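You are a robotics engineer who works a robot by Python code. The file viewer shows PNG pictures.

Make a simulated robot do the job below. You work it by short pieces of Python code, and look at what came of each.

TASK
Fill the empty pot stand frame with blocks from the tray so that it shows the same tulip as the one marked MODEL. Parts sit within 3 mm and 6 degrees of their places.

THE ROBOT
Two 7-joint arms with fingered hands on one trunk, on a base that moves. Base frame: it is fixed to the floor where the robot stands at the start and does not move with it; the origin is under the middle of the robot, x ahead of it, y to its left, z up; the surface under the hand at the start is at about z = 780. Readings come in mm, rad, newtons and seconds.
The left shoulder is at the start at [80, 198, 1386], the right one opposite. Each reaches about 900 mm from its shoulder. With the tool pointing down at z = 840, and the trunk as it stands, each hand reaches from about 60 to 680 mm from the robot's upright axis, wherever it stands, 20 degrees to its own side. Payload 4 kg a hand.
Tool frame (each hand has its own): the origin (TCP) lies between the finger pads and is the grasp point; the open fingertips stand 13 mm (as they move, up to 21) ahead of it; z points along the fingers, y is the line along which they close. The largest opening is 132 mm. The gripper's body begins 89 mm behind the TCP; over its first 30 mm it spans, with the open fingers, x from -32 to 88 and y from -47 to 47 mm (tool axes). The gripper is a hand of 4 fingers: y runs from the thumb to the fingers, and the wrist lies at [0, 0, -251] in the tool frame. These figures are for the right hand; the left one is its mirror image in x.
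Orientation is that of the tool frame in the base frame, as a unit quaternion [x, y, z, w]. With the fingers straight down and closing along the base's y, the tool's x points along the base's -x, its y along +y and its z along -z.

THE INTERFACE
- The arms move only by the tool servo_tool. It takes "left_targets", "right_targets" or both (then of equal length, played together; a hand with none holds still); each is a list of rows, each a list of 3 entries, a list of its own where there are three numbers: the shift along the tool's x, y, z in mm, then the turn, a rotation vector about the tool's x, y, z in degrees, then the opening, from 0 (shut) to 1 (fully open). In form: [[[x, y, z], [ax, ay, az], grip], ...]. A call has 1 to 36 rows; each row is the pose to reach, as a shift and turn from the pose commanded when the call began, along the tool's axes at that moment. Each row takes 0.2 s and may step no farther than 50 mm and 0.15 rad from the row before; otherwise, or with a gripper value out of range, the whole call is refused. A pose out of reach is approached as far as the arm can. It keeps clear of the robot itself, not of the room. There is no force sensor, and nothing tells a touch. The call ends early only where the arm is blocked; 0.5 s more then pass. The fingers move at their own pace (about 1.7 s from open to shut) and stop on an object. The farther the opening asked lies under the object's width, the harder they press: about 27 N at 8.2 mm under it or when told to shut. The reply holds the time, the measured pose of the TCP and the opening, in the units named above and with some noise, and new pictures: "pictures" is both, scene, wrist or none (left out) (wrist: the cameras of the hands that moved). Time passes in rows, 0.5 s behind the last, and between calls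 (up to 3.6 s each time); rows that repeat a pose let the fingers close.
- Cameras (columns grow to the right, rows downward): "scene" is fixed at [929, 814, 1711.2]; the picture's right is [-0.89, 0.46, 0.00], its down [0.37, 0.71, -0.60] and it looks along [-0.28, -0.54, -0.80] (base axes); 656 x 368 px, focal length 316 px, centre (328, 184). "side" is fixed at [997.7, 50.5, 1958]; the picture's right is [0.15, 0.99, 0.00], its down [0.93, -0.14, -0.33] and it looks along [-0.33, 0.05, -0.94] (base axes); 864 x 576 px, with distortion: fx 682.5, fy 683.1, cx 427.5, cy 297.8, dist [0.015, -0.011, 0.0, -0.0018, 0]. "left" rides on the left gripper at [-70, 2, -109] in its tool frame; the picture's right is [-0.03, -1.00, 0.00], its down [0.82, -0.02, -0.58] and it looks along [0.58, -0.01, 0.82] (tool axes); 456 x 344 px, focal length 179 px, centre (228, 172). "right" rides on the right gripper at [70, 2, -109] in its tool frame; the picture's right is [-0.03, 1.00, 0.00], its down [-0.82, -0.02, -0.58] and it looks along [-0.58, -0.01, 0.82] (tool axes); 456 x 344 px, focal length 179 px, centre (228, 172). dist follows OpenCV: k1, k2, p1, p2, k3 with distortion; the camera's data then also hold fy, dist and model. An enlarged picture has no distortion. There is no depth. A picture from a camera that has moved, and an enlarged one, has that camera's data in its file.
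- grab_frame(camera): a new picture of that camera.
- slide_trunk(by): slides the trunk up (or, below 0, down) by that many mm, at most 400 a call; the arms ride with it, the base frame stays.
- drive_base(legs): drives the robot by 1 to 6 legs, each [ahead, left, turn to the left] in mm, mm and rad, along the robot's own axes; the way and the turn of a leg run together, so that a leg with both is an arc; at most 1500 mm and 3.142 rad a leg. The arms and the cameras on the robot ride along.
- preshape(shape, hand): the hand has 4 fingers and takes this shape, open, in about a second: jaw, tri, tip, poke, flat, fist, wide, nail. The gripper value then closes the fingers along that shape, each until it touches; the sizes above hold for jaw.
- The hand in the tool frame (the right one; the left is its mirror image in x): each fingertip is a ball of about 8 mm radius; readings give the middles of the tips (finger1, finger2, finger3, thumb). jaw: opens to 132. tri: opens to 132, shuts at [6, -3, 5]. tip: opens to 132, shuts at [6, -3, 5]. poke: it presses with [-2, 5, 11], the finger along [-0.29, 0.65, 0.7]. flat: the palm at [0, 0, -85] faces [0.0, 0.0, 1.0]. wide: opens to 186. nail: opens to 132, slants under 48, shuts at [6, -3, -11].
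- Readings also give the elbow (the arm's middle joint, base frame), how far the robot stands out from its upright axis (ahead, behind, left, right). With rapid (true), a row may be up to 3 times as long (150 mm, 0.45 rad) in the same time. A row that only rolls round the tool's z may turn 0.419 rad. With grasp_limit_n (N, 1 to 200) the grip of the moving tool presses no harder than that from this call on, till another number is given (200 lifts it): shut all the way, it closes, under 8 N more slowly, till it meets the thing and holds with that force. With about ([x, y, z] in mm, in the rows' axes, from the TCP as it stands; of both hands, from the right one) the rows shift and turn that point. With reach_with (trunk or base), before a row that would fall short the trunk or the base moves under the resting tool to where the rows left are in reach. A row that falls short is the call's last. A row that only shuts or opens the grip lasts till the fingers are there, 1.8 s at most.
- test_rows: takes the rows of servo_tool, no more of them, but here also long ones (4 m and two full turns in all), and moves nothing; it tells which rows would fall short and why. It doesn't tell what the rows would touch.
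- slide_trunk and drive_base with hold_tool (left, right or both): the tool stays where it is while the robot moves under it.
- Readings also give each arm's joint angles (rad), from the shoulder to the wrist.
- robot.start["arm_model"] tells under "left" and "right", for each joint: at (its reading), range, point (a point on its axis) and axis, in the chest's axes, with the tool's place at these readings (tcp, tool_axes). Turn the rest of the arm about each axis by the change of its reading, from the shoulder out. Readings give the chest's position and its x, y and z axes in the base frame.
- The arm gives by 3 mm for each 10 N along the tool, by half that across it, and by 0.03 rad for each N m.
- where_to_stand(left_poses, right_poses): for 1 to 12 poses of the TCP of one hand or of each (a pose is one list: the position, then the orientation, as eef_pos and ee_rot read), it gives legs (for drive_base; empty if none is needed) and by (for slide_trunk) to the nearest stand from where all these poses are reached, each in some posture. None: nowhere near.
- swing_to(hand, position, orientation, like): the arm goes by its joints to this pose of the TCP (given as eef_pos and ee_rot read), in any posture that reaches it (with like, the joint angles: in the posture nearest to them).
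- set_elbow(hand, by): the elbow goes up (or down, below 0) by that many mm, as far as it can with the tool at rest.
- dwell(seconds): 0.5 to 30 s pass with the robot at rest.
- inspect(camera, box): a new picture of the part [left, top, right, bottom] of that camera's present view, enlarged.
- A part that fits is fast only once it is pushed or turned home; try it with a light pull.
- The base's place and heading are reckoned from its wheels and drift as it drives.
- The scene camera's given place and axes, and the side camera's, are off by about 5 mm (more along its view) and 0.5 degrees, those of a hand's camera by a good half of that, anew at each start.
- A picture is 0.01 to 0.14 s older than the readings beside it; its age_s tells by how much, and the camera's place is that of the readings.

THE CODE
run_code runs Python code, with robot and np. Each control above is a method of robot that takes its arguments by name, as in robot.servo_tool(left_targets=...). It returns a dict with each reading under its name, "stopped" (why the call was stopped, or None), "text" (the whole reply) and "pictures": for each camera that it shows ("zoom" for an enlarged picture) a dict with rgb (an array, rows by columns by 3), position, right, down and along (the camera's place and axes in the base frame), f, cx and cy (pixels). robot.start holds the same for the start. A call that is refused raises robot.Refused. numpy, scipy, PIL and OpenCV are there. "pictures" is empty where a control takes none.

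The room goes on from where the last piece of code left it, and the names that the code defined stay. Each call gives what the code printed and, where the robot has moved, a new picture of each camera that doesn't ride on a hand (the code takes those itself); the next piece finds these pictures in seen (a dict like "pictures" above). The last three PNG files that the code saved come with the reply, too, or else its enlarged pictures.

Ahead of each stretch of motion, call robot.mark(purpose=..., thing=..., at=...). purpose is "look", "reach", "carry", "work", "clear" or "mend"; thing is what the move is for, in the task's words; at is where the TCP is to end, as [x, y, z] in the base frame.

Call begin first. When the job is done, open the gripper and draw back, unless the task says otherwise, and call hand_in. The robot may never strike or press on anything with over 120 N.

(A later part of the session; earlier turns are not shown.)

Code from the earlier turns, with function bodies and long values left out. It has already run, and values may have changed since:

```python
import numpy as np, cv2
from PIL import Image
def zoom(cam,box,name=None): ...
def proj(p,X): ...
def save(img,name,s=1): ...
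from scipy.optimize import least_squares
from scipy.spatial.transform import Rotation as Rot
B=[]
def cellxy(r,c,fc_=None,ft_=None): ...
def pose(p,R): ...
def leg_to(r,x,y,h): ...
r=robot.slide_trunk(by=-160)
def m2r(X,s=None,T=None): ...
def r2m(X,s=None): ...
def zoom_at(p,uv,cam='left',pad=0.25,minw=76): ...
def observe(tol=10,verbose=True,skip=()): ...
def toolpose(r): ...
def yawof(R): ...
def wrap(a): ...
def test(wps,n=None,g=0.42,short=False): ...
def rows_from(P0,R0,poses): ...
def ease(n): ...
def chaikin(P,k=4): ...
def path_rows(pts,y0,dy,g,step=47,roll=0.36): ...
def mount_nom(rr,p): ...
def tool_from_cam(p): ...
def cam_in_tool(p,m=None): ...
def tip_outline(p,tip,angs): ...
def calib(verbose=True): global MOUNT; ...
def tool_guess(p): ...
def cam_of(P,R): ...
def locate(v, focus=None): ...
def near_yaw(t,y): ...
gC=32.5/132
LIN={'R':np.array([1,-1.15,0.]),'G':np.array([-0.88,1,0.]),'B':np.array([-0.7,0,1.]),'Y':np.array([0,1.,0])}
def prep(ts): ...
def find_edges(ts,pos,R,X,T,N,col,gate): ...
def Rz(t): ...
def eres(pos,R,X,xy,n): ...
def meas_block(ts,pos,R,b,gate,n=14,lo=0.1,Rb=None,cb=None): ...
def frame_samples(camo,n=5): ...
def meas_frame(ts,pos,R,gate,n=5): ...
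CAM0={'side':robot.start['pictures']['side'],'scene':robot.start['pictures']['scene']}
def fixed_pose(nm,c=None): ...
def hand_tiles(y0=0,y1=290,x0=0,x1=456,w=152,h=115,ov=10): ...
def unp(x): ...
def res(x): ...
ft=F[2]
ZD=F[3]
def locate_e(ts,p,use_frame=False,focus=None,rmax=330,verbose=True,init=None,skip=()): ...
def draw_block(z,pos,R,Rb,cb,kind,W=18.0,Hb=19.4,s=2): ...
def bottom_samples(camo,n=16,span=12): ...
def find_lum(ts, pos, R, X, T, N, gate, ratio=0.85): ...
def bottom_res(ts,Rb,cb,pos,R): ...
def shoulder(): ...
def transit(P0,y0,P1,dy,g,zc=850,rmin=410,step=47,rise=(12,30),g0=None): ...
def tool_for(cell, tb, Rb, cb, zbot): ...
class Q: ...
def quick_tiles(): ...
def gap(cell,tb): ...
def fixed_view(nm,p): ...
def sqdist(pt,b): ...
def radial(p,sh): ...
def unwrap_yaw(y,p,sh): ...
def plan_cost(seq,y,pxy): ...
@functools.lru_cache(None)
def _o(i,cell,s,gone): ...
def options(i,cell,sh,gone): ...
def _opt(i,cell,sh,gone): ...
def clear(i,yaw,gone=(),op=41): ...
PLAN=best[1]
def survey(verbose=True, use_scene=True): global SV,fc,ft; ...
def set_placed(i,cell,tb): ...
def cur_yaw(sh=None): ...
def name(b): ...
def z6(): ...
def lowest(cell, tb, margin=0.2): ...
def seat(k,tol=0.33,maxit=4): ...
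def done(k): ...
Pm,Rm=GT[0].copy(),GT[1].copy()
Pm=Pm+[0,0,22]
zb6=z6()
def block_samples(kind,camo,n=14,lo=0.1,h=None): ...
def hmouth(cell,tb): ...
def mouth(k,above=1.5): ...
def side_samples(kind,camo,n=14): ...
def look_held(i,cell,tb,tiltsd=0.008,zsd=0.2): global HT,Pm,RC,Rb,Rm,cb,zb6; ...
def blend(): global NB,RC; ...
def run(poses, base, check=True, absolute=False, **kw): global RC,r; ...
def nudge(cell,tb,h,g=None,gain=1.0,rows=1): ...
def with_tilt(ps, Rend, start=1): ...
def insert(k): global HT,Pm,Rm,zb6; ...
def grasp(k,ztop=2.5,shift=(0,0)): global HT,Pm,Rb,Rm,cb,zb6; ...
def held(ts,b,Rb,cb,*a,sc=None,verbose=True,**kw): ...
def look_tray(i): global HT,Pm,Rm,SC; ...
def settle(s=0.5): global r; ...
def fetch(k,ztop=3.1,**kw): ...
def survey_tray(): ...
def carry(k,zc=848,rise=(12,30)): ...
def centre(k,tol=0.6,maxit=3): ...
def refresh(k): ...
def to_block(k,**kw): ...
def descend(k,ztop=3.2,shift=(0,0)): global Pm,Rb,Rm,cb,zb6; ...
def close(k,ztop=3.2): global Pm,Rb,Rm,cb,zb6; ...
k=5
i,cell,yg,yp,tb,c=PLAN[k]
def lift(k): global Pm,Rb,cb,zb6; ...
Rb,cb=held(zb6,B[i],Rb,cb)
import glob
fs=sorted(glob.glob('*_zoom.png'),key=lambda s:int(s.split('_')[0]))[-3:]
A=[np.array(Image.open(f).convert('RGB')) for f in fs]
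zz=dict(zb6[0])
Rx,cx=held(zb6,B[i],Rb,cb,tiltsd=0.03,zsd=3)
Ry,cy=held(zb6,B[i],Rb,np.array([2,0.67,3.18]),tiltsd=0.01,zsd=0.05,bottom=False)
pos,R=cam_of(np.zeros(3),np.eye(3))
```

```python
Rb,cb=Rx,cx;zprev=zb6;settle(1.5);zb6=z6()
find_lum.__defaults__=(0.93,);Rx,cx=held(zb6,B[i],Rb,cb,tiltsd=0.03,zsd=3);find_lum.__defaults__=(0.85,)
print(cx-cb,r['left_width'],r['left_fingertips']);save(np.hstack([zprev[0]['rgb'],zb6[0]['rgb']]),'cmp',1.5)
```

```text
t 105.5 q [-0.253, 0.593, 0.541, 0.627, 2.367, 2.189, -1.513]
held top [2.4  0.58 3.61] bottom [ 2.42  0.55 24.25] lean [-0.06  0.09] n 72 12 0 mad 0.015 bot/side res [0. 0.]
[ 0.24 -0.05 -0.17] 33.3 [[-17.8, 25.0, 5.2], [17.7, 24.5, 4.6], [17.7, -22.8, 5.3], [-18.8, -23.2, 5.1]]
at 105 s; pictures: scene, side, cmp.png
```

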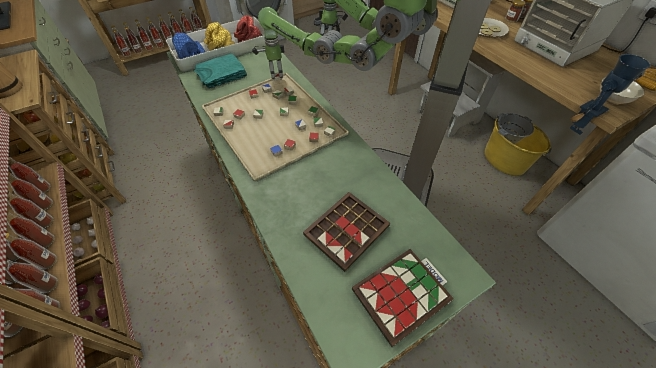

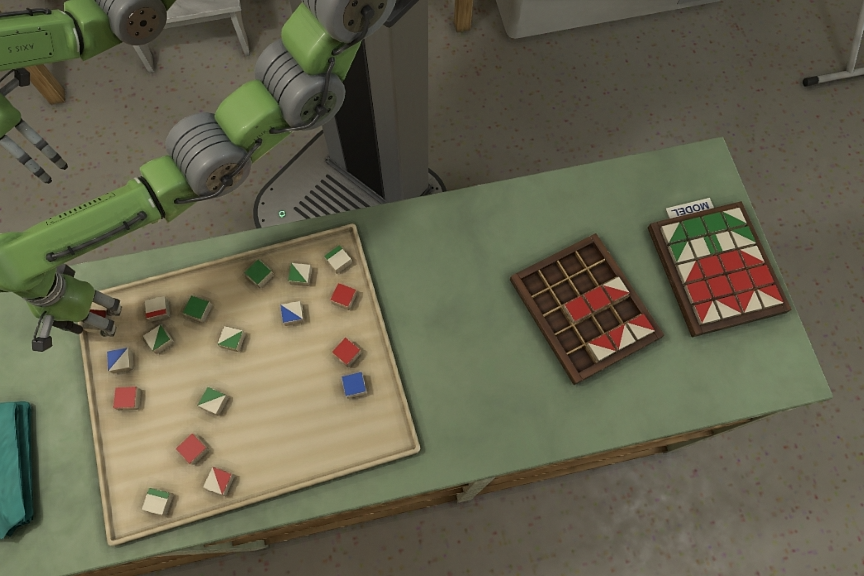

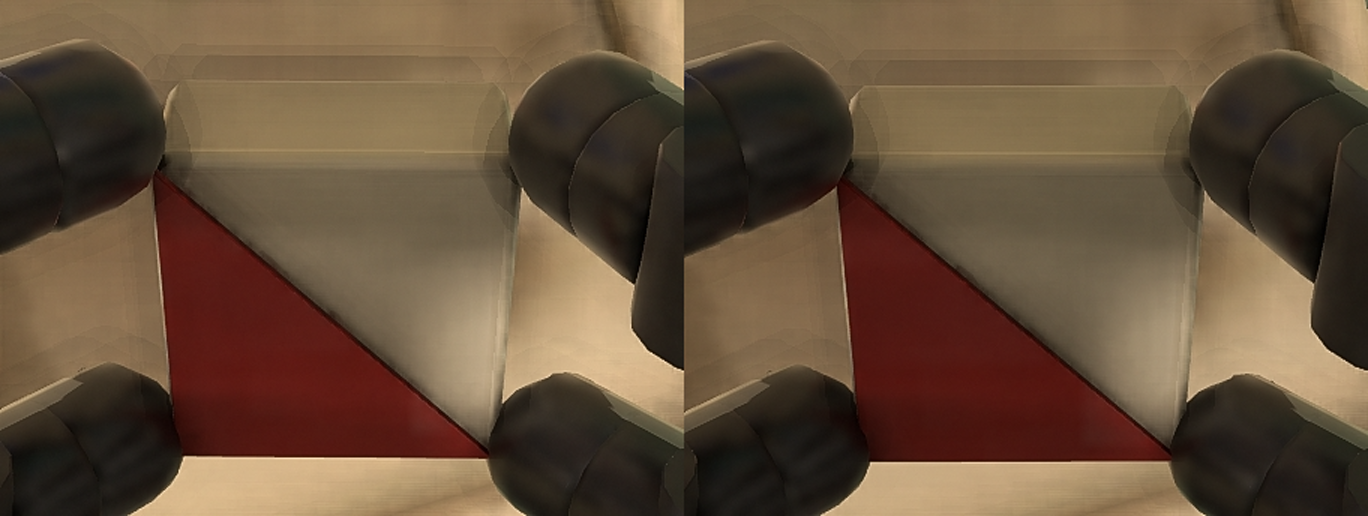

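```python
Rb,cb=Rx,cx
carry(k,rise=None);save(zb6[0],'blk0',1.2)
if cb[2]<4.8 and np.degrees(np.linalg.norm(Rb[:2,2]))<3:
    mouth(k);ok=centre(k) and insert(k);print(ok)
save(zoom('left',[165,105,305,210]),'blk',1.5)
```

```text
t 111.1 rows 22 stopped None w 31.9 q [1.457, 0.48, 0.59, 0.757, 2.306, 2.3, -1.147] chest z 1247.7
locate: off readings [ 0.01 -1.8  -0.61] [-0.08  0.12 -0.03] {10: 38, 14: 56, 15: 38, 20: 42, 'frame': 68} mad 0.043
   actual minus commanded turn [ 0.01 -0.07  0.09]
held top [3.07 0.95 4.25] bottom [ 3.02  0.73 24.89] lean [0.12 0.62] n 72 16 0 mad 0.022 bot/side res [0.02 0.  ]
>> cell (4, 0) off a,b [ 0.18 -3.31] yaw 0.58 underside over dividers 15.43 lean [-0.61 -0.15]
   lowest -3.26 going to 4.1
t 112.3 rows 4 stopped None w 33.0 q [1.463, 0.49, 0.555, 0.754, 2.332, 2.258, -1.136] chest z 1247.7
locate: off readings [ 0.05 -2.95 -0.84] [ 0.01  0.05 -0.06] {10: 40, 14: 56, 15: 40, 20: 42, 'frame': 56} mad 0.051
   actual minus commanded turn [-0.02  0.05  0.1 ]
held top [-2.11  3.    4.35] bottom [-2.19  2.75 24.99] lean [0.22 0.7 ] n 47 0 0 mad 0.053 bot/side res [0 0]
>> cell (4, 0) off a,b [-2.81  5.43] yaw -13.08 underside over dividers 4.69 lean [-0.57 -0.25]
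>> cell (4, 0) off a,b [-2.81  5.43] yaw -13.08 underside over dividers 4.69 lean [-0.57 -0.25]
Traceback (most recent call last):
  File "code68", line 5, in <module>
    mouth(k);ok=centre(k) and insert(k);print(ok)
                ~~~~~~^^^
  File "code60", line 13, in centre
    ps=nudge(cell,tb,max(min(h,hm+1.0),hm+0.6),gain=0.85);run(ps+ps,(Pm,Rm));e,ey,h=look_held(i,cell,tb)
                                                          ~~~^^^^^^^^^^^^^^^
  File "code50", line 49, in run
    r=robot.servo_tool(left_targets=rows,pictures='wrist',**kw);RC=ps[-1][1].copy()
Refused: row 1 steps farther than a row can; nothing moved
at 112 s; pictures: scene, side, blk0.png
```

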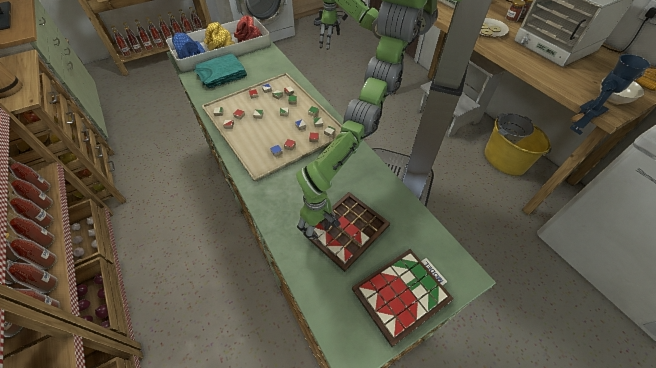

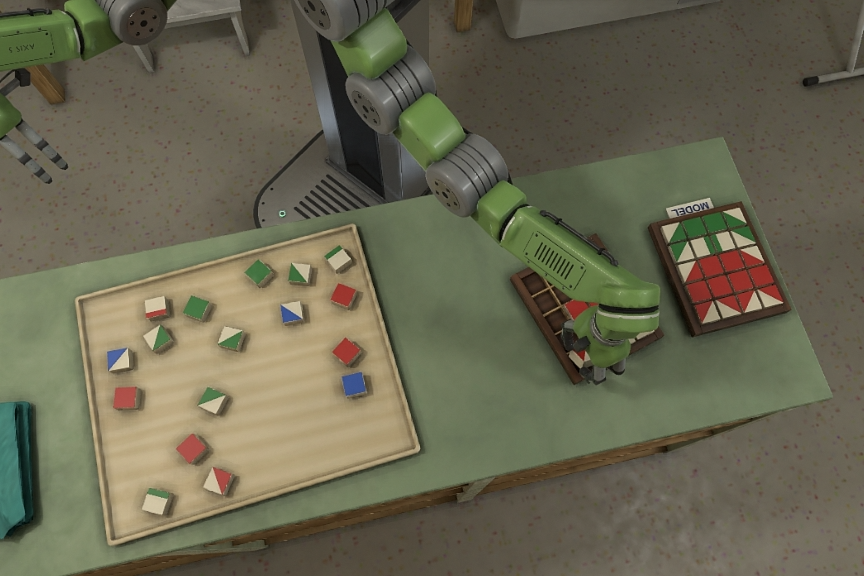

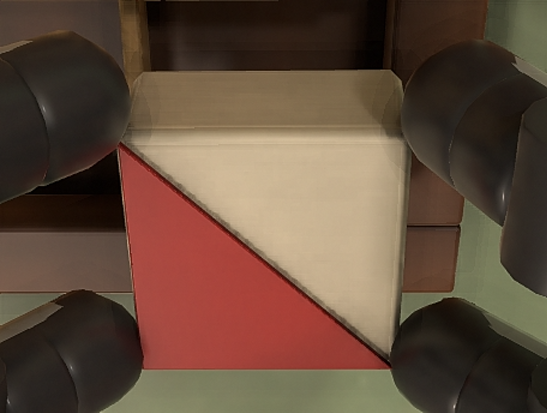

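```python
save(zoom('left',[150,90,320,218]),'blk',2);save(zoom('side',[540,320,648,392]),'sv');save(zoom('scene',[290,205,362,246]),'cv',1.3)
print(r['left_fingertips'])
```

```text
[[-18.2, 23.0, 5.4], [18.2, 24.3, 5.7], [18.1, -23.9, 5.1], [-18.1, -23.4, 4.3]]
at 112 s; pictures: blk.png, sv.png, cv.png
```

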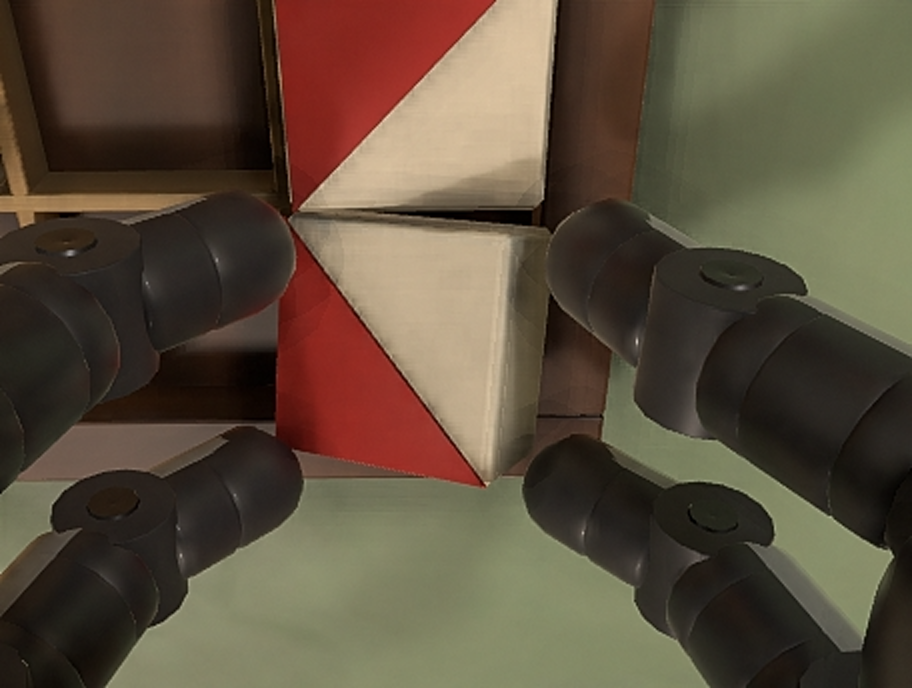

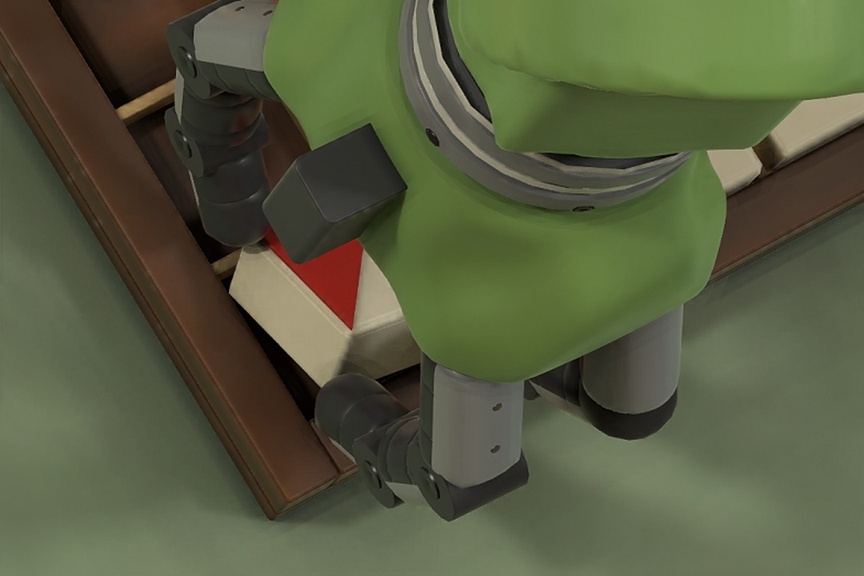

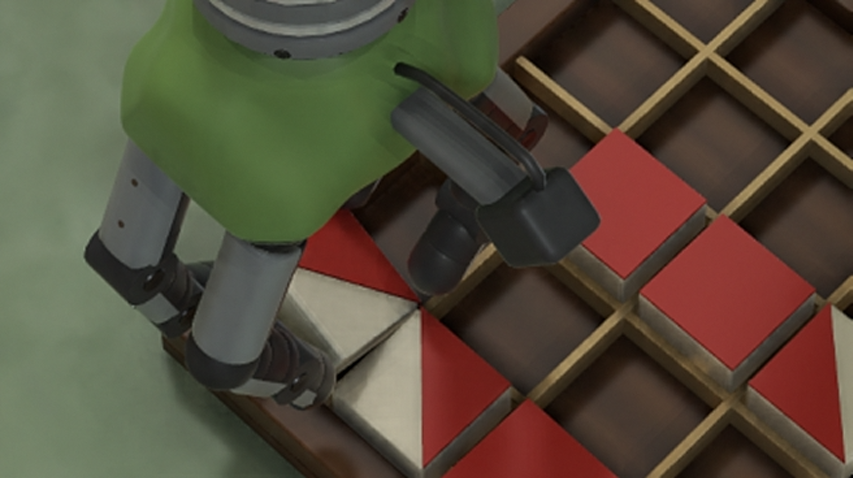

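```python
zh=zoom('left',[150,90,320,218]);zs=zoom('side',[540,320,648,392]);zc_=zoom('scene',[290,205,362,246])
ph,Rh_=cam_of(Pm,Rm);views=[(zh,ph,Rh_,2),(zs,*fixed_pose('side'),1),(zc_,*fixed_pose('scene'),1.3)]
# block axes: right-angle corner (+h,+h); as placed it points to -a,-b
h_=17.35;Bc=[h_,h_,0];Ac=[h_,-h_,0];Cc=[-h_,h_,0];Dc_=[-17,-17,-0.8]
pts=[(0,Ac,(292,214)),(0,Bc,(274,447)),(0,Cc,(487,485)),(0,Dc_,(506,236)),(1,Cc,(352,328)),(2,Ac,(418,303)),(2,Bc,(347,209)),(2,Dc_,(337,367))]
def f(x):
    Rw=Rot.from_rotvec(x[3:]).as_matrix()@Rz(tb);o=[]
    for vi,X,uv in pts:
        z,pos,R,s_=views[vi];Q=(Rw@X+x[:3]-pos)@R;o+=list((Q[:2]/Q[2]-(np.array(uv)/s_-[z['cx'],z['cy']])/z['f'])*Q[2])
    return np.array(o)
s=least_squares(f,np.r_[cellxy(*cell),812,0,0,0],loss='soft_l1',f_scale=0.4);print(f(s.x).reshape(-1,2))
Rw=Rot.from_rotvec(s.x[3:]).as_matrix()@Rz(tb);cw=s.x[:3]
def report(Rw,cw,cell):
    F=Rz(-ft);o=np.r_[cellxy(*cell),ZD];print('turn in frame axes',np.degrees(F@Rot.from_matrix(Rw@Rz(tb).T).as_rotvec()))
    for z in (-0.6,-20.6):
        for sx in (1,-1):
            for sy in (1,-1): print('top' if z>-1 else 'bottom',F@(Rw@[18*sx,18*sy,z]+cw-o))
report(Rw,cw,cell);print('tool',Rz(-ft)@(Pm-np.r_[cellxy(*cell),ZD]))
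im=[]
for z,pos,R,s_ in views: im.append(cv2.resize(draw_block(z,pos,R,Rw,cw,'diag',Hb=20.3),(800,560)))
save(np.hstack(im[:2]),'fit')
```

```text
[[-0.22  0.1 ]
 [-0.33 -0.21]
 [-0.09 -0.14]
 [ 1.17 -0.08]
 [ 0.11  0.47]
 [-0.26  1.27]
 [-0.16 -1.55]
 [ 0.45 -0.58]]
turn in frame axes [-27.11 -22.98  -1.23]
top [-23.23 -12.51  18.91]
top [-19.2   19.59   3.1 ]
top [ 9.96 -9.92 32.62]
top [13.99 22.17 16.81]
bottom [-15.81 -21.46   2.64]
bottom [-11.78  10.63 -13.17]
bottom [ 17.38 -18.87  16.34]
bottom [21.41 13.22  0.53]
tool [-0.07  3.19 29.78]
at 112 s; pictures: fit.png
```

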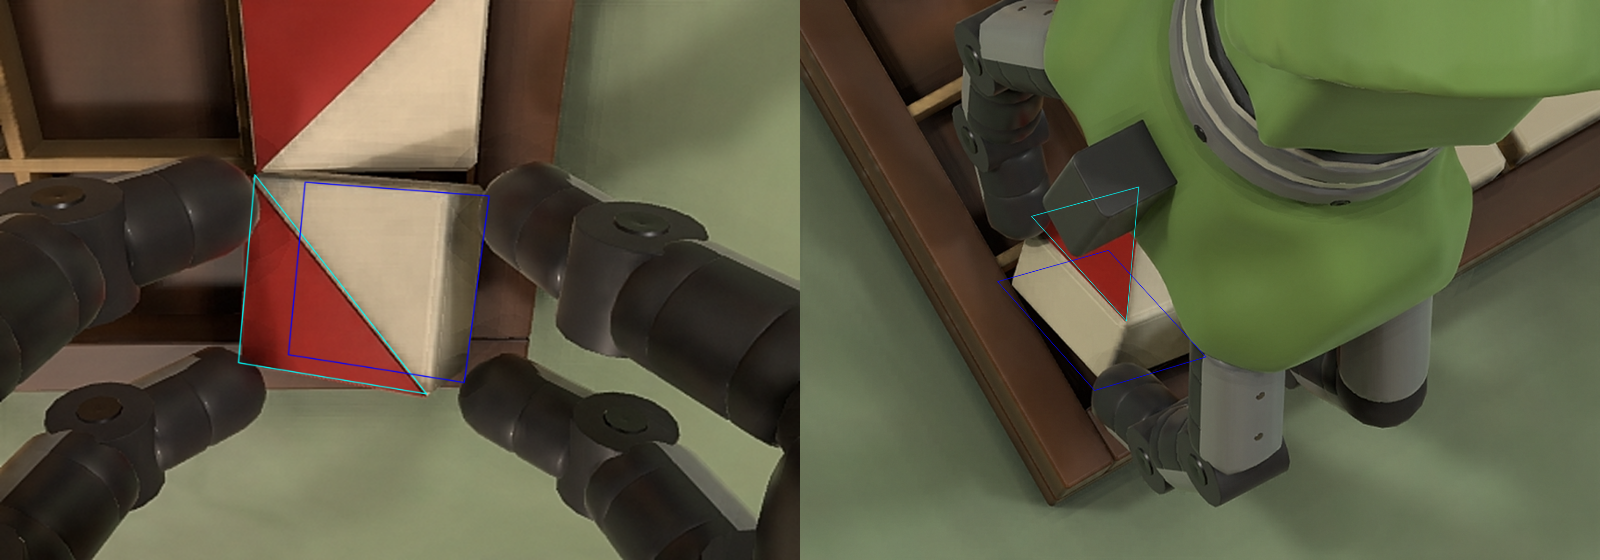

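```python
robot.mark(purpose='mend',thing='red and white diagonal block that slipped over its cell',at=[float(a) for a in m2r(Pm)])
settle(0.6);print(r['left_fingertips'])
zh=zoom('left',[150,90,320,218]);zs=zoom('side',[540,320,648,392]);zc_=zoom('scene',[290,205,362,246])
save(zh,'blk',2);save(zs,'sv');save(zc_,'cv',1.3)
```

```text
t 112.9 q [1.463, 0.49, 0.555, 0.754, 2.332, 2.258, -1.136]
[[-18.2, 23.0, 5.4], [18.2, 24.3, 5.7], [18.1, -23.9, 5.1], [-18.1, -23.4, 4.3]]
at 113 s; pictures: scene, side, blk.png, sv.png, cv.png
```

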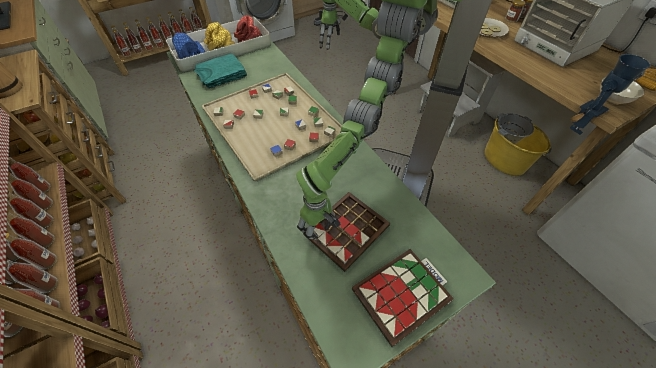

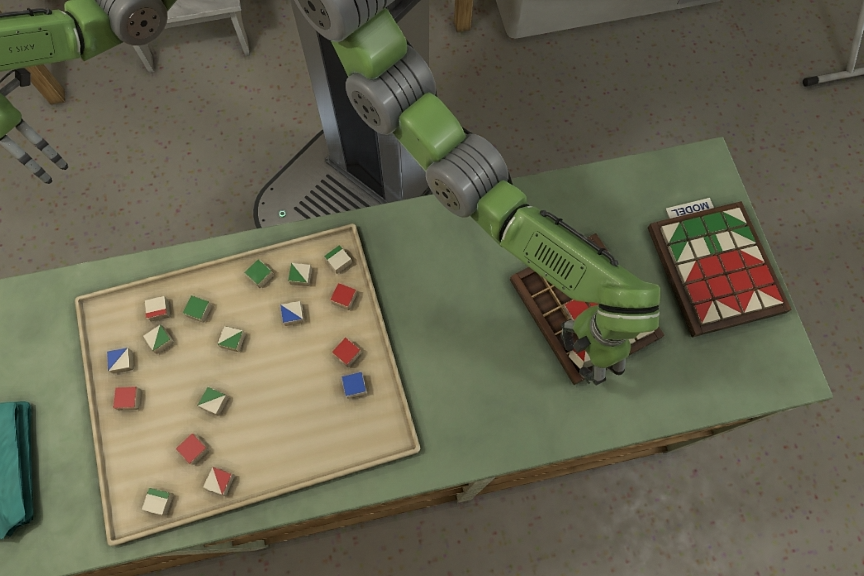

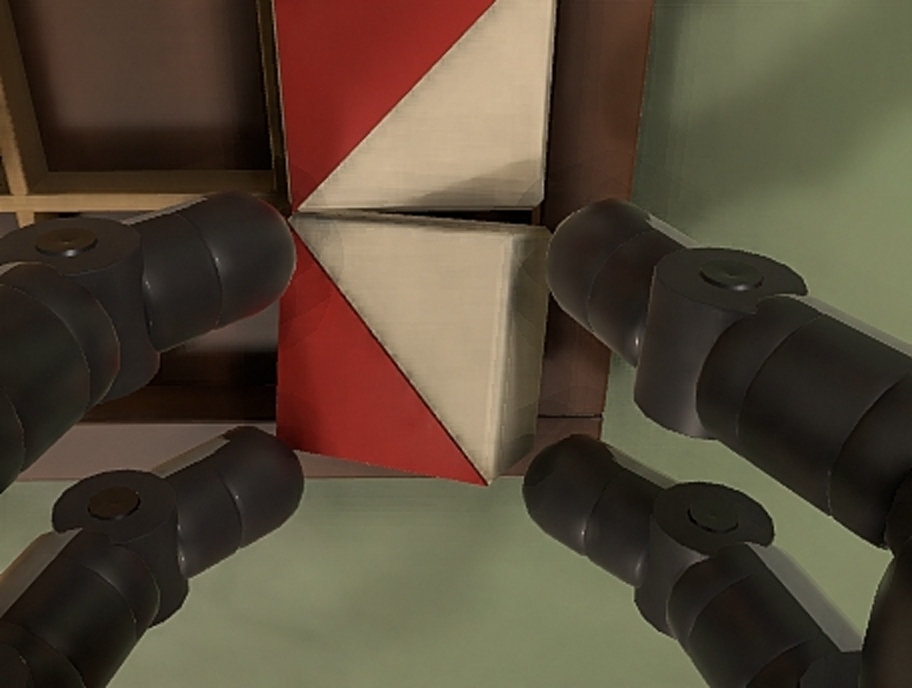

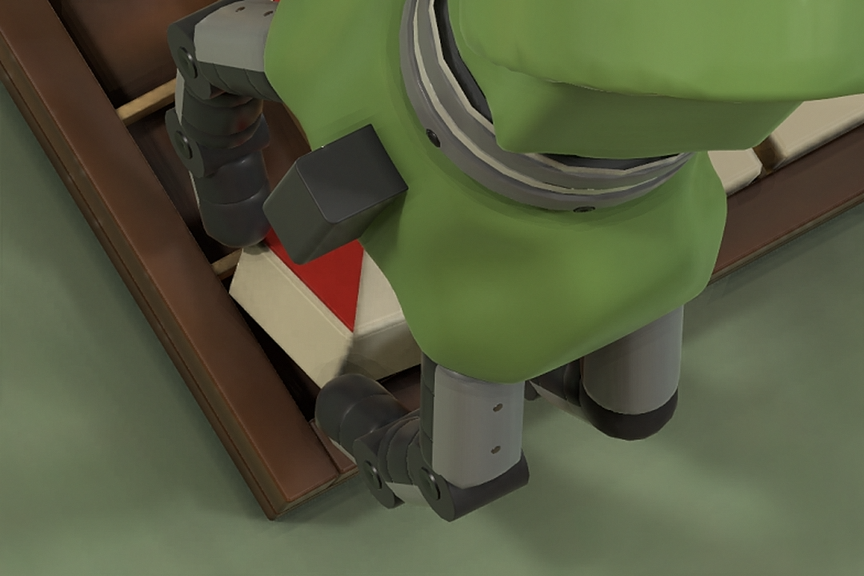

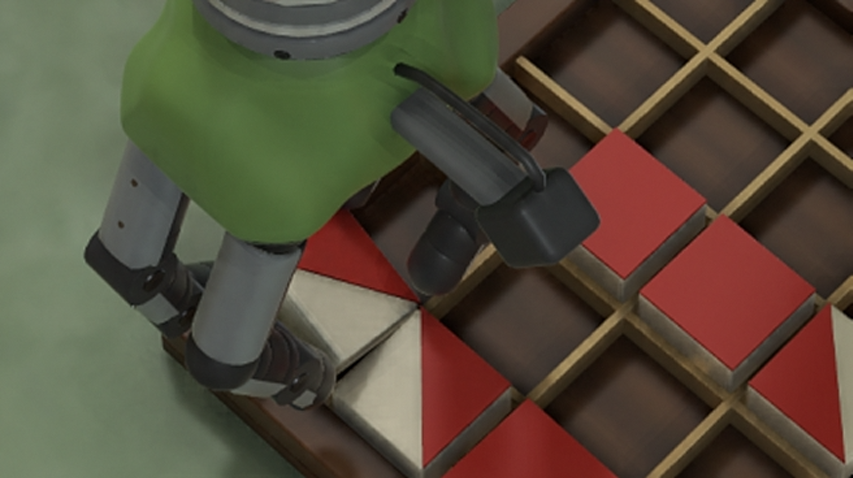

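```python
HT=hand_tiles(0,250);B[7]['where']='hand';Pm,Rm=locate_e(HT,r['pictures']['left'],True,rmax=260)
def fit_loose(b,Rw,cw,views,gates=(4,2,1,0.6)):
    for gate in gates:
        Ms=[(pos,R)+meas_block(ts,pos,R,b,gate,24,0.06,Rw,cw) for ts,pos,R in views]
        f=lambda x:np.concatenate([x/[10,10,10,0.5,0.5,0.5]]+[eres(pos,R,X@(Rot.from_rotvec(x[3:]).as_matrix()@Rw).T+cw+x[:3],xy,nn)/0.2 for pos,R,X,N,xy,nn in Ms])
        s=least_squares(f,np.zeros(6),loss='cauchy',f_scale=gate*2,x_scale=[1,1,1,.05,.05,.05]);Rw=Rot.from_rotvec(s.x[3:]).as_matrix()@Rw;cw=cw+s.x[:3]
    print([len(m[2]) for m in Ms],'mad',np.median(np.abs(f(s.x)[6:]))*0.2);return Rw,cw
ph,Rh_=cam_of(Pm,Rm);views=[(prep([zh]),ph,Rh_),(prep([zs]),*fixed_pose('side')),(prep([zc_]),*fixed_pose('scene'))]
Rw,cw=fit_loose(B[7],Rw,cw,views);report(Rw,cw,cell)
save(np.hstack([cv2.resize(draw_block(ts[0],pos,R,Rw,cw,'diag',Hb=20.3),(900,int(900*ts[0]['rgb'].shape[0]/ts[0]['rgb'].shape[1])))[:500] for ts,pos,R in views[1:]]),'fit2')
save(draw_block(zh,ph,Rh_,Rw,cw,'diag',Hb=20.3),'fit')
```

```text
locate: off readings [ 0.25 -2.89 -0.87] [-0.02  0.06 -0.06] {10: 40, 14: 56, 15: 40, 20: 42, 'frame': 57} mad 0.051
[63, 36, 46] mad 0.04793330745526113
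turn in frame axes [-20.18 -24.57   0.24]
top [-22.4  -12.7   18.59]
top [-19.9   21.13   6.52]
top [10.37 -9.91 33.22]
top [12.88 23.92 21.15]
bottom [-14.25 -19.37   1.59]
bottom [-11.74  14.45 -10.48]
bottom [ 18.53 -16.58  16.22]
bottom [21.04 17.25  4.15]
at 113 s; pictures: fit2.png, fit.png
```

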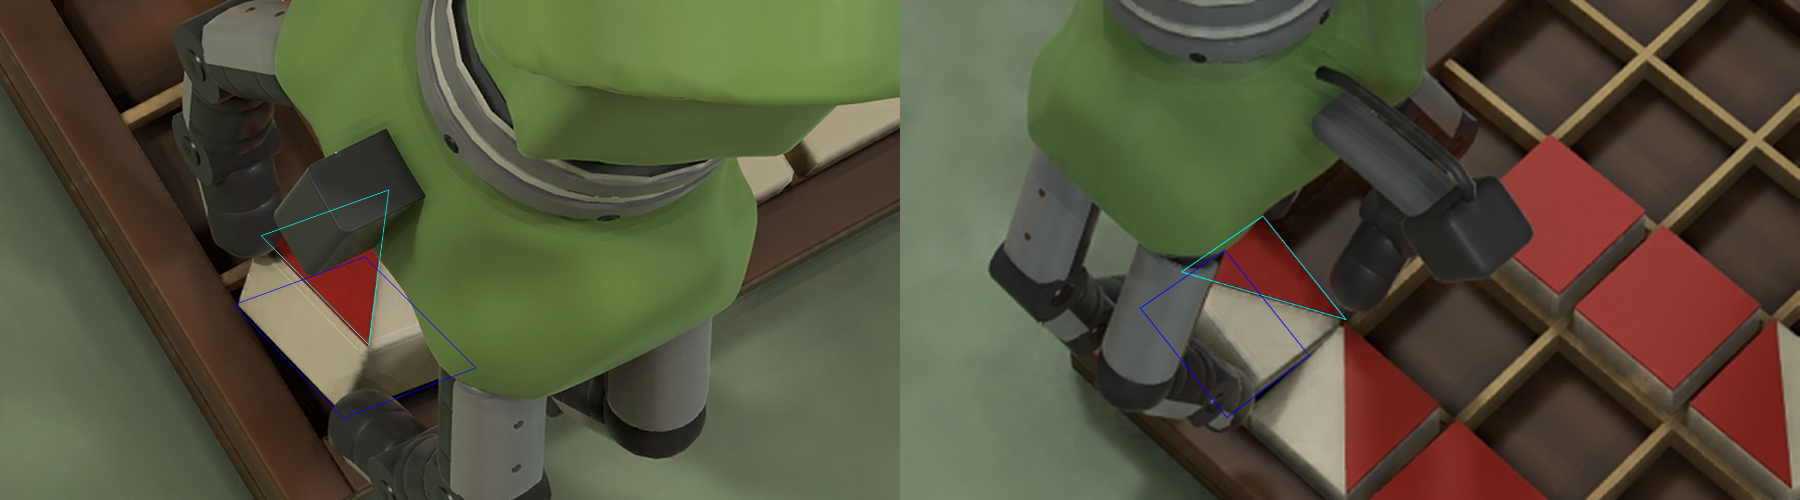

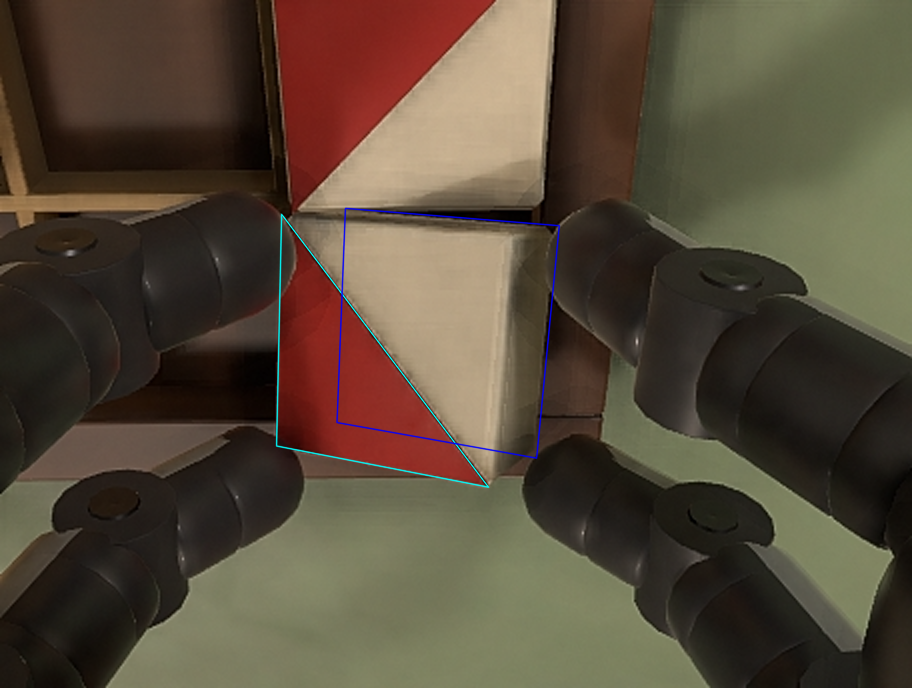

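```python
def F2m(v,cell): return np.r_[cellxy(*cell),ZD]+Rz(ft)@np.asarray(v,float)
def m2F(X,cell): return Rz(-ft)@(np.asarray(X,float)-np.r_[cellxy(*cell),ZD])
print(m2F(Pm,cell))
G=F2m([0,5-18.3,20.5+4.9],cell);gW=52/132
robot.mark(purpose='mend',thing='red and white diagonal block that slipped over its cell',at=[float(a) for a in m2r(G)])
run([(Pm,Rm,gW),(Pm+(G-Pm)*[0.6,0.6,0.3],Rm,gW),(G,Rm,gW),(G,Rm,gW)],(Pm,Rm))
def look_loose(i,cell,Rw,cw,gates=(4,2,1,0.6)):
    global HT,Pm,Rm
    HT=hand_tiles(0,250);Pm,Rm=locate_e(HT,r['pictures']['left'],True,rmax=260);ph,Rh_=cam_of(Pm,Rm);X=np.r_[cellxy(*cell),808]
    vs=[]
    for nm,w,h in (('side',108,72),('scene',72,41)):
        u=proj(fixed_view(nm,CAM0[nm]),X);vs.append((prep([zoom(nm,[int(u[0]-w/2),int(u[1]-h/2),int(u[0]+w/2),int(u[1]+h/2)])]),*fixed_pose(nm)))
    Q=(X-ph)@Rh_;u=Q[:2]/Q[2]*179.1+[228,172];zh=zoom('left',[int(u[0]-70),int(u[1]-53),int(u[0]+70),int(u[1]+53)])
    vs=[(prep([zh]),ph,Rh_)]+vs;Rw,cw=fit_loose(B[i],Rw,cw,vs,gates);report(Rw,cw,cell)
    print('tips',[m2F(Pm+Rm@np.array(t),cell) for t in r['left_fingertips']])
    save(draw_block(zh,ph,Rh_,Rw,cw,B[i]['kind'],Hb=20.3),'fit');save(vs[1][0][0],'sv');save(vs[2][0][0],'cv');return Rw,cw
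Rw,cw=look_loose(7,cell,Rw,cw)
```

```text
[ 0.03  3.2  29.76]
t 114.4 rows 4 stopped None w 52.3 q [1.433, 0.468, 0.56, 0.775, 2.33, 2.258, -1.107] chest z 1247.7
locate: off readings [-0.34 -0.99 -1.35] [ 0.02  0.18 -0.01] {10: 24, 14: 56, 15: 24, 20: 42, 'frame': 60} mad 0.061
[72, 0, 72] mad 0.041555064568174586
turn in frame axes [-19.27 -19.98   1.82]
top [-22.37 -13.09  19.  ]
top [-21.4   20.9    7.16]
top [11.46 -9.92 30.88]
top [12.43 24.07 19.04]
bottom [-15.56 -19.45   1.3 ]
bottom [-14.59  14.54 -10.54]
bottom [ 18.27 -16.27  13.18]
bottom [19.24 17.71  1.34]
tips [array([-32.7 ,   5.92,  19.53]), array([-34.57, -30.43,  19.76]), array([ 34.6 , -32.45,  19.73]), array([36.18,  4.02, 20.11])]
at 114 s; pictures: scene, side, fit.png, sv.png, cv.png
```

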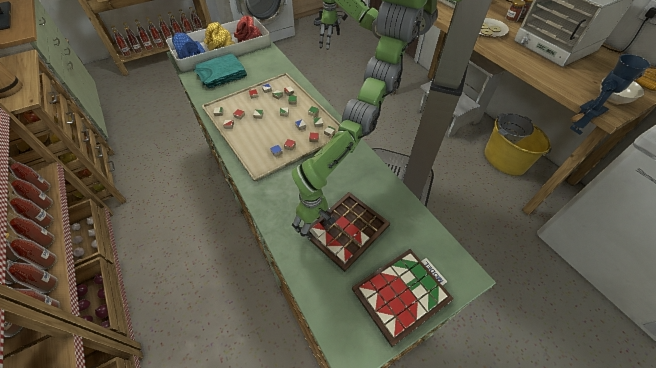

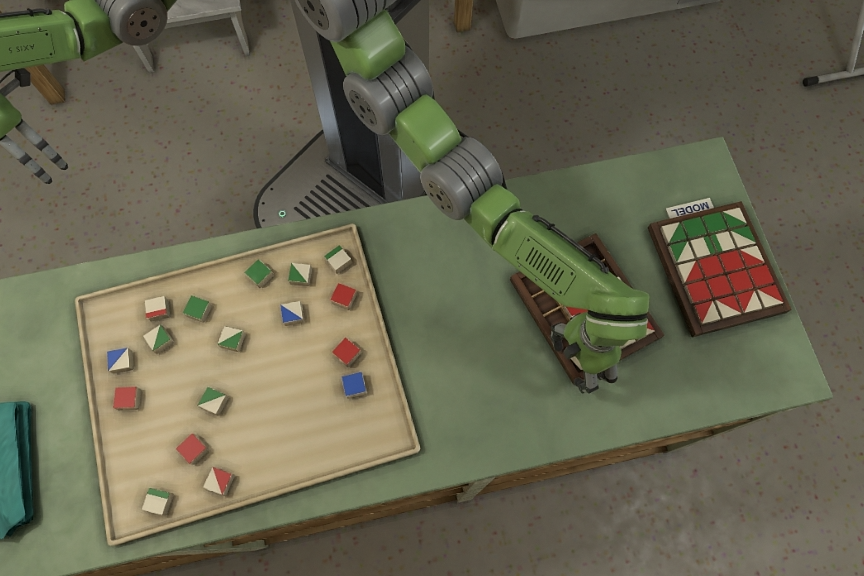

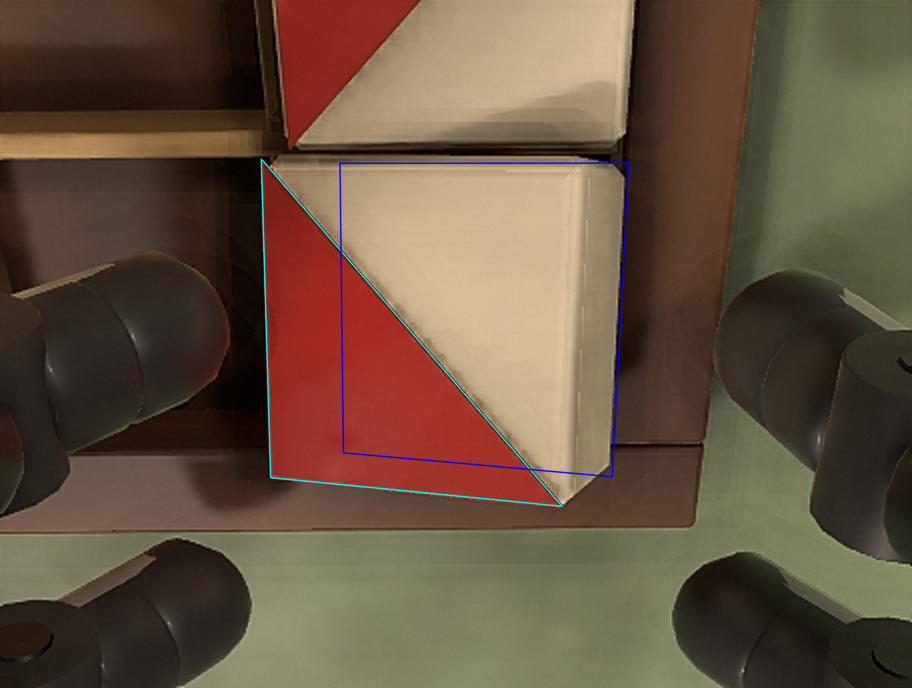

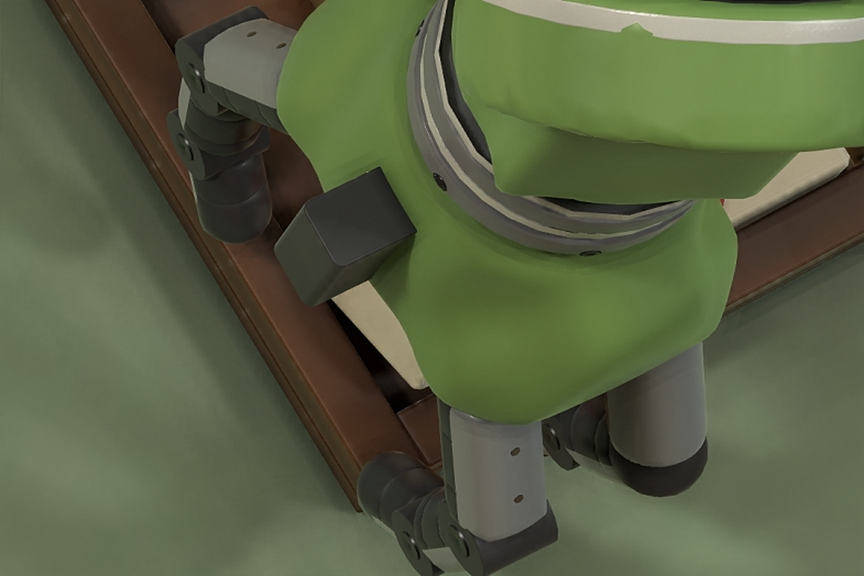

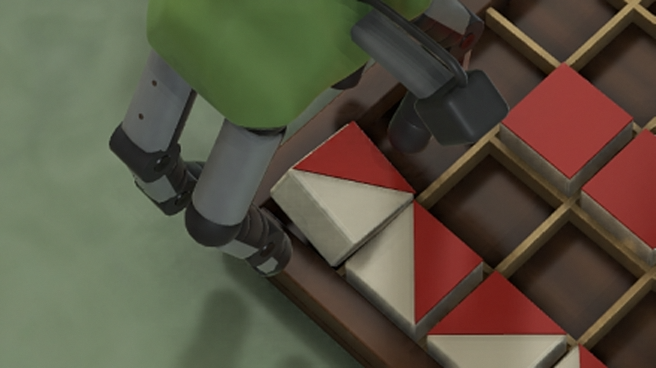

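```python
TH=np.array([-18.2,-34.1,4.9])
def ball_at(v): return F2m(v,cell)-Rm@TH
print('thumb now',m2F(Pm+Rm@TH,cell))
c0=np.array([1.84,-0.87]);w_=np.array([0.730,-0.683]);pts=[[33,3,31],[20,0,39],[5,-1.5,38.5]]
for th,z0 in ((27.7,2.0),(20,1.6),(12,1.8),(5,2.1),(0,2.2)):
    t_=np.radians(th);pts.append([*(c0+w_*(16*np.cos(t_)-28*np.sin(t_))),z0+16*np.sin(t_)+28*np.cos(t_)])
e_=np.array(pts[-1]);pts+=[e_+[0,0,-0.4],e_+[-1.2,0.6,-1.2],e_+[-2.6,1.3,-2.0],e_+[-2.8,1.4,-2.8]]
print(np.array(pts))
robot.mark(purpose='mend',thing='red and white diagonal block wedged in its cell',at=[float(a) for a in m2r(ball_at(pts[-1]))])
run([(ball_at(p),Rm,gW) for p in pts],(Pm,Rm))
save(zoom('left',[150,70,380,243]),'blk',2);save(zoom('scene',[290,205,362,246]),'cv',1.3)
```

```text
thumb now [35.66  3.64 19.81]
[[ 33.     3.    31.  ]
 [ 20.     0.    39.  ]
 [  5.    -1.5   38.5 ]
 [  2.68  -1.66  34.23]
 [  5.82  -4.6   33.38]
 [  9.02  -7.58  32.51]
 [ 11.69 -10.09  31.39]
 [ 13.52 -11.8   30.2 ]
 [ 13.52 -11.8   29.8 ]
 [ 12.32 -11.2   29.  ]
 [ 10.92 -10.5   28.2 ]
 [ 10.72 -10.4   27.4 ]]
t 117.0 rows 12 stopped None w 52.3 q [1.421, 0.316, 0.693, 0.857, 2.255, 2.372, -1.169] chest z 1247.7
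at 117 s; pictures: scene, side, blk.png, cv.png
```

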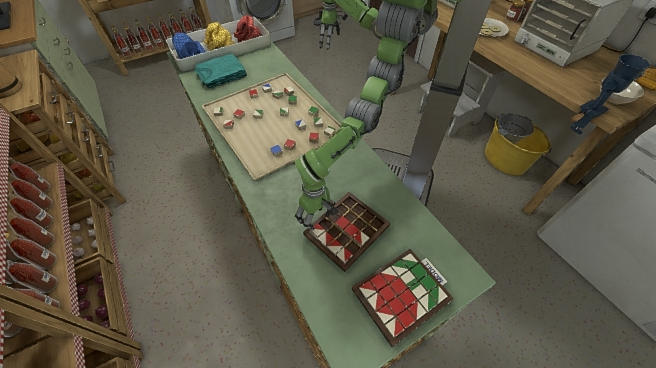

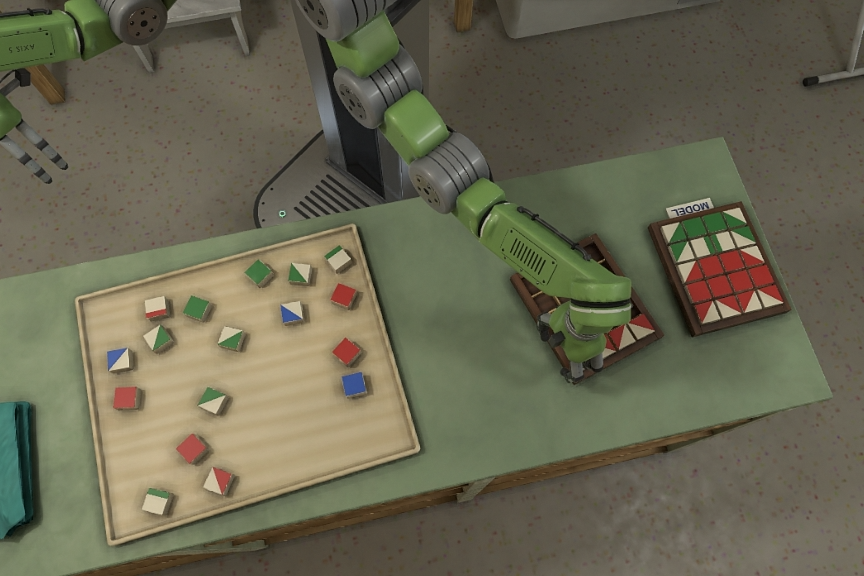

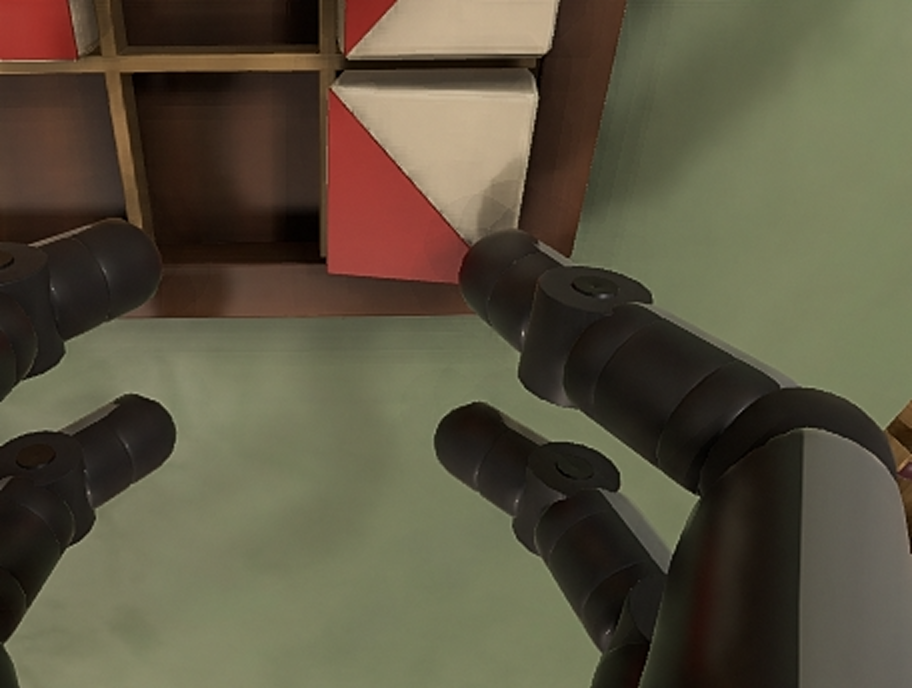

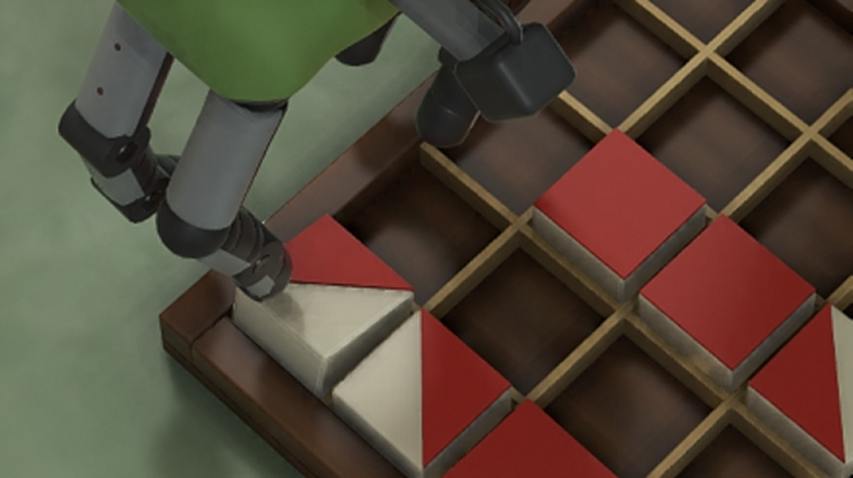

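```python
Rw,cw=look_loose(7,cell,Rz(tb),F2m([0,0,19],cell),gates=(5,4,2,1,0.6))
```

```text
locate: off readings [-0.3  -3.06 -0.25] [-0.03  0.15 -0.05] {14: 56, 15: 14, 20: 42, 'frame': 72} mad 0.077
[63, 0, 53] mad 0.023166806306080534
turn in frame axes [ -0.39 -12.32  -0.02]
top [-20.71 -17.67   9.87]
top [-20.67  18.33   9.62]
top [ 14.46 -17.66  17.55]
top [14.5  18.34 17.3 ]
bottom [-16.44 -17.81  -9.67]
bottom [-16.4   18.19  -9.92]
bottom [ 18.73 -17.79  -1.99]
bottom [18.77 18.21 -2.23]
tips [array([-57.48,  -7.82,  27.37]), array([-59.35, -44.18,  27.6 ]), array([  9.82, -46.19,  27.57]), array([11.4 , -9.73, 27.95])]
at 117 s; pictures: fit.png, sv.png, cv.png
```

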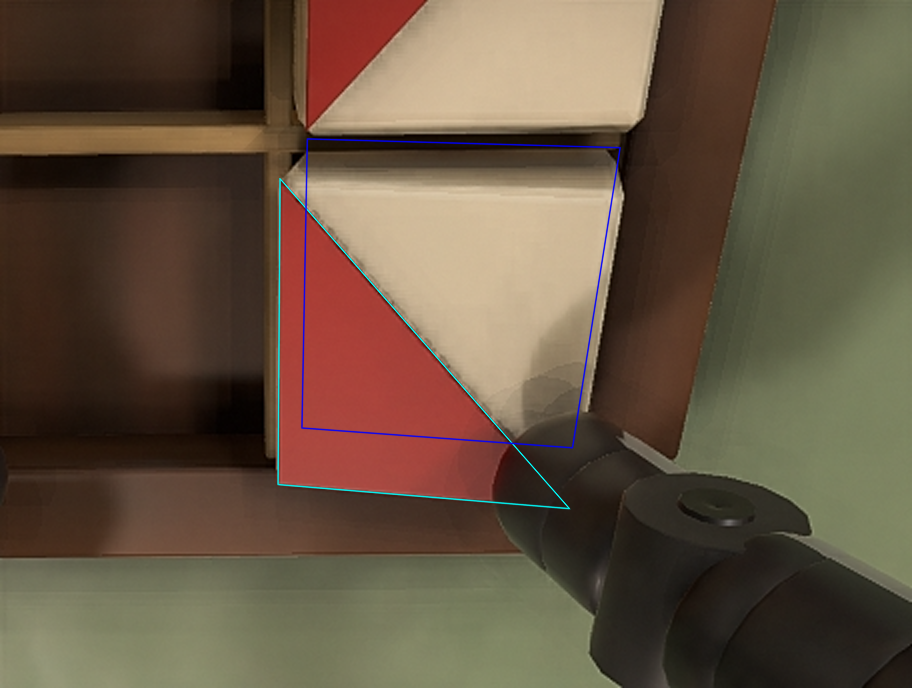

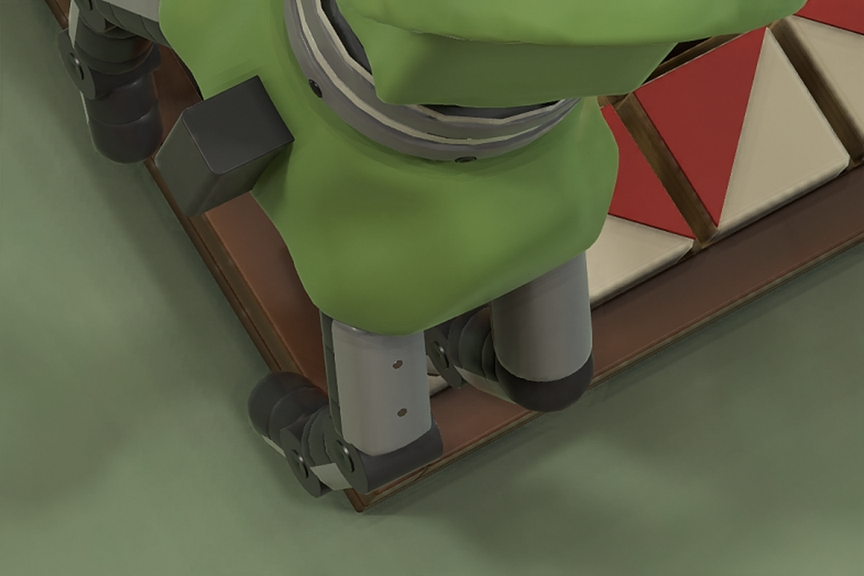

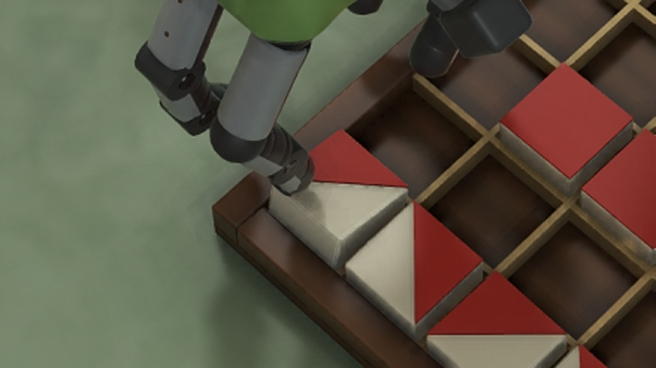

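```python
pts=[[10.3,-5,25.6],[12,-5,22.6],[13.5,-5,20.0],[14,-5,18.7]]
robot.mark(purpose='mend',thing='red and white diagonal block tilted in its cell',at=[float(a) for a in m2r(ball_at(pts[-1]))])
run([(ball_at(p),Rm,gW) for p in pts],(Pm,Rm))
Rw,cw=look_loose(7,cell,Rz(tb),F2m([0,0,11.5],cell),gates=(3,2,1,0.6))
```

```text
t 118.1 rows 4 stopped None w 52.3 q [1.428, 0.34, 0.653, 0.848, 2.283, 2.33, -1.148] chest z 1247.7
locate: off readings [-0.3  -2.31 -0.05] [-0.05  0.1  -0.13] {10: 16, 14: 56, 15: 16, 20: 42, 'frame': 68} mad 0.074
[62, 0, 52] mad 0.016388973763489866
turn in frame axes [-0.34  0.39 -0.09]
top [-18.49 -17.62  10.45]
top [-18.44  18.38  10.24]
top [ 17.51 -17.67  10.21]
top [17.56 18.32  9.99]
bottom [-18.63 -17.73  -9.55]
bottom [-18.57  18.26  -9.76]
bottom [ 17.37 -17.79  -9.79]
bottom [ 17.43  18.21 -10.01]
tips [array([-55.12,  -2.81,  18.99]), array([-56.98, -39.17,  19.24]), array([ 12.19, -41.16,  19.19]), array([13.75, -4.69, 19.54])]
at 118 s; pictures: scene, side, fit.png, sv.png, cv.png
```

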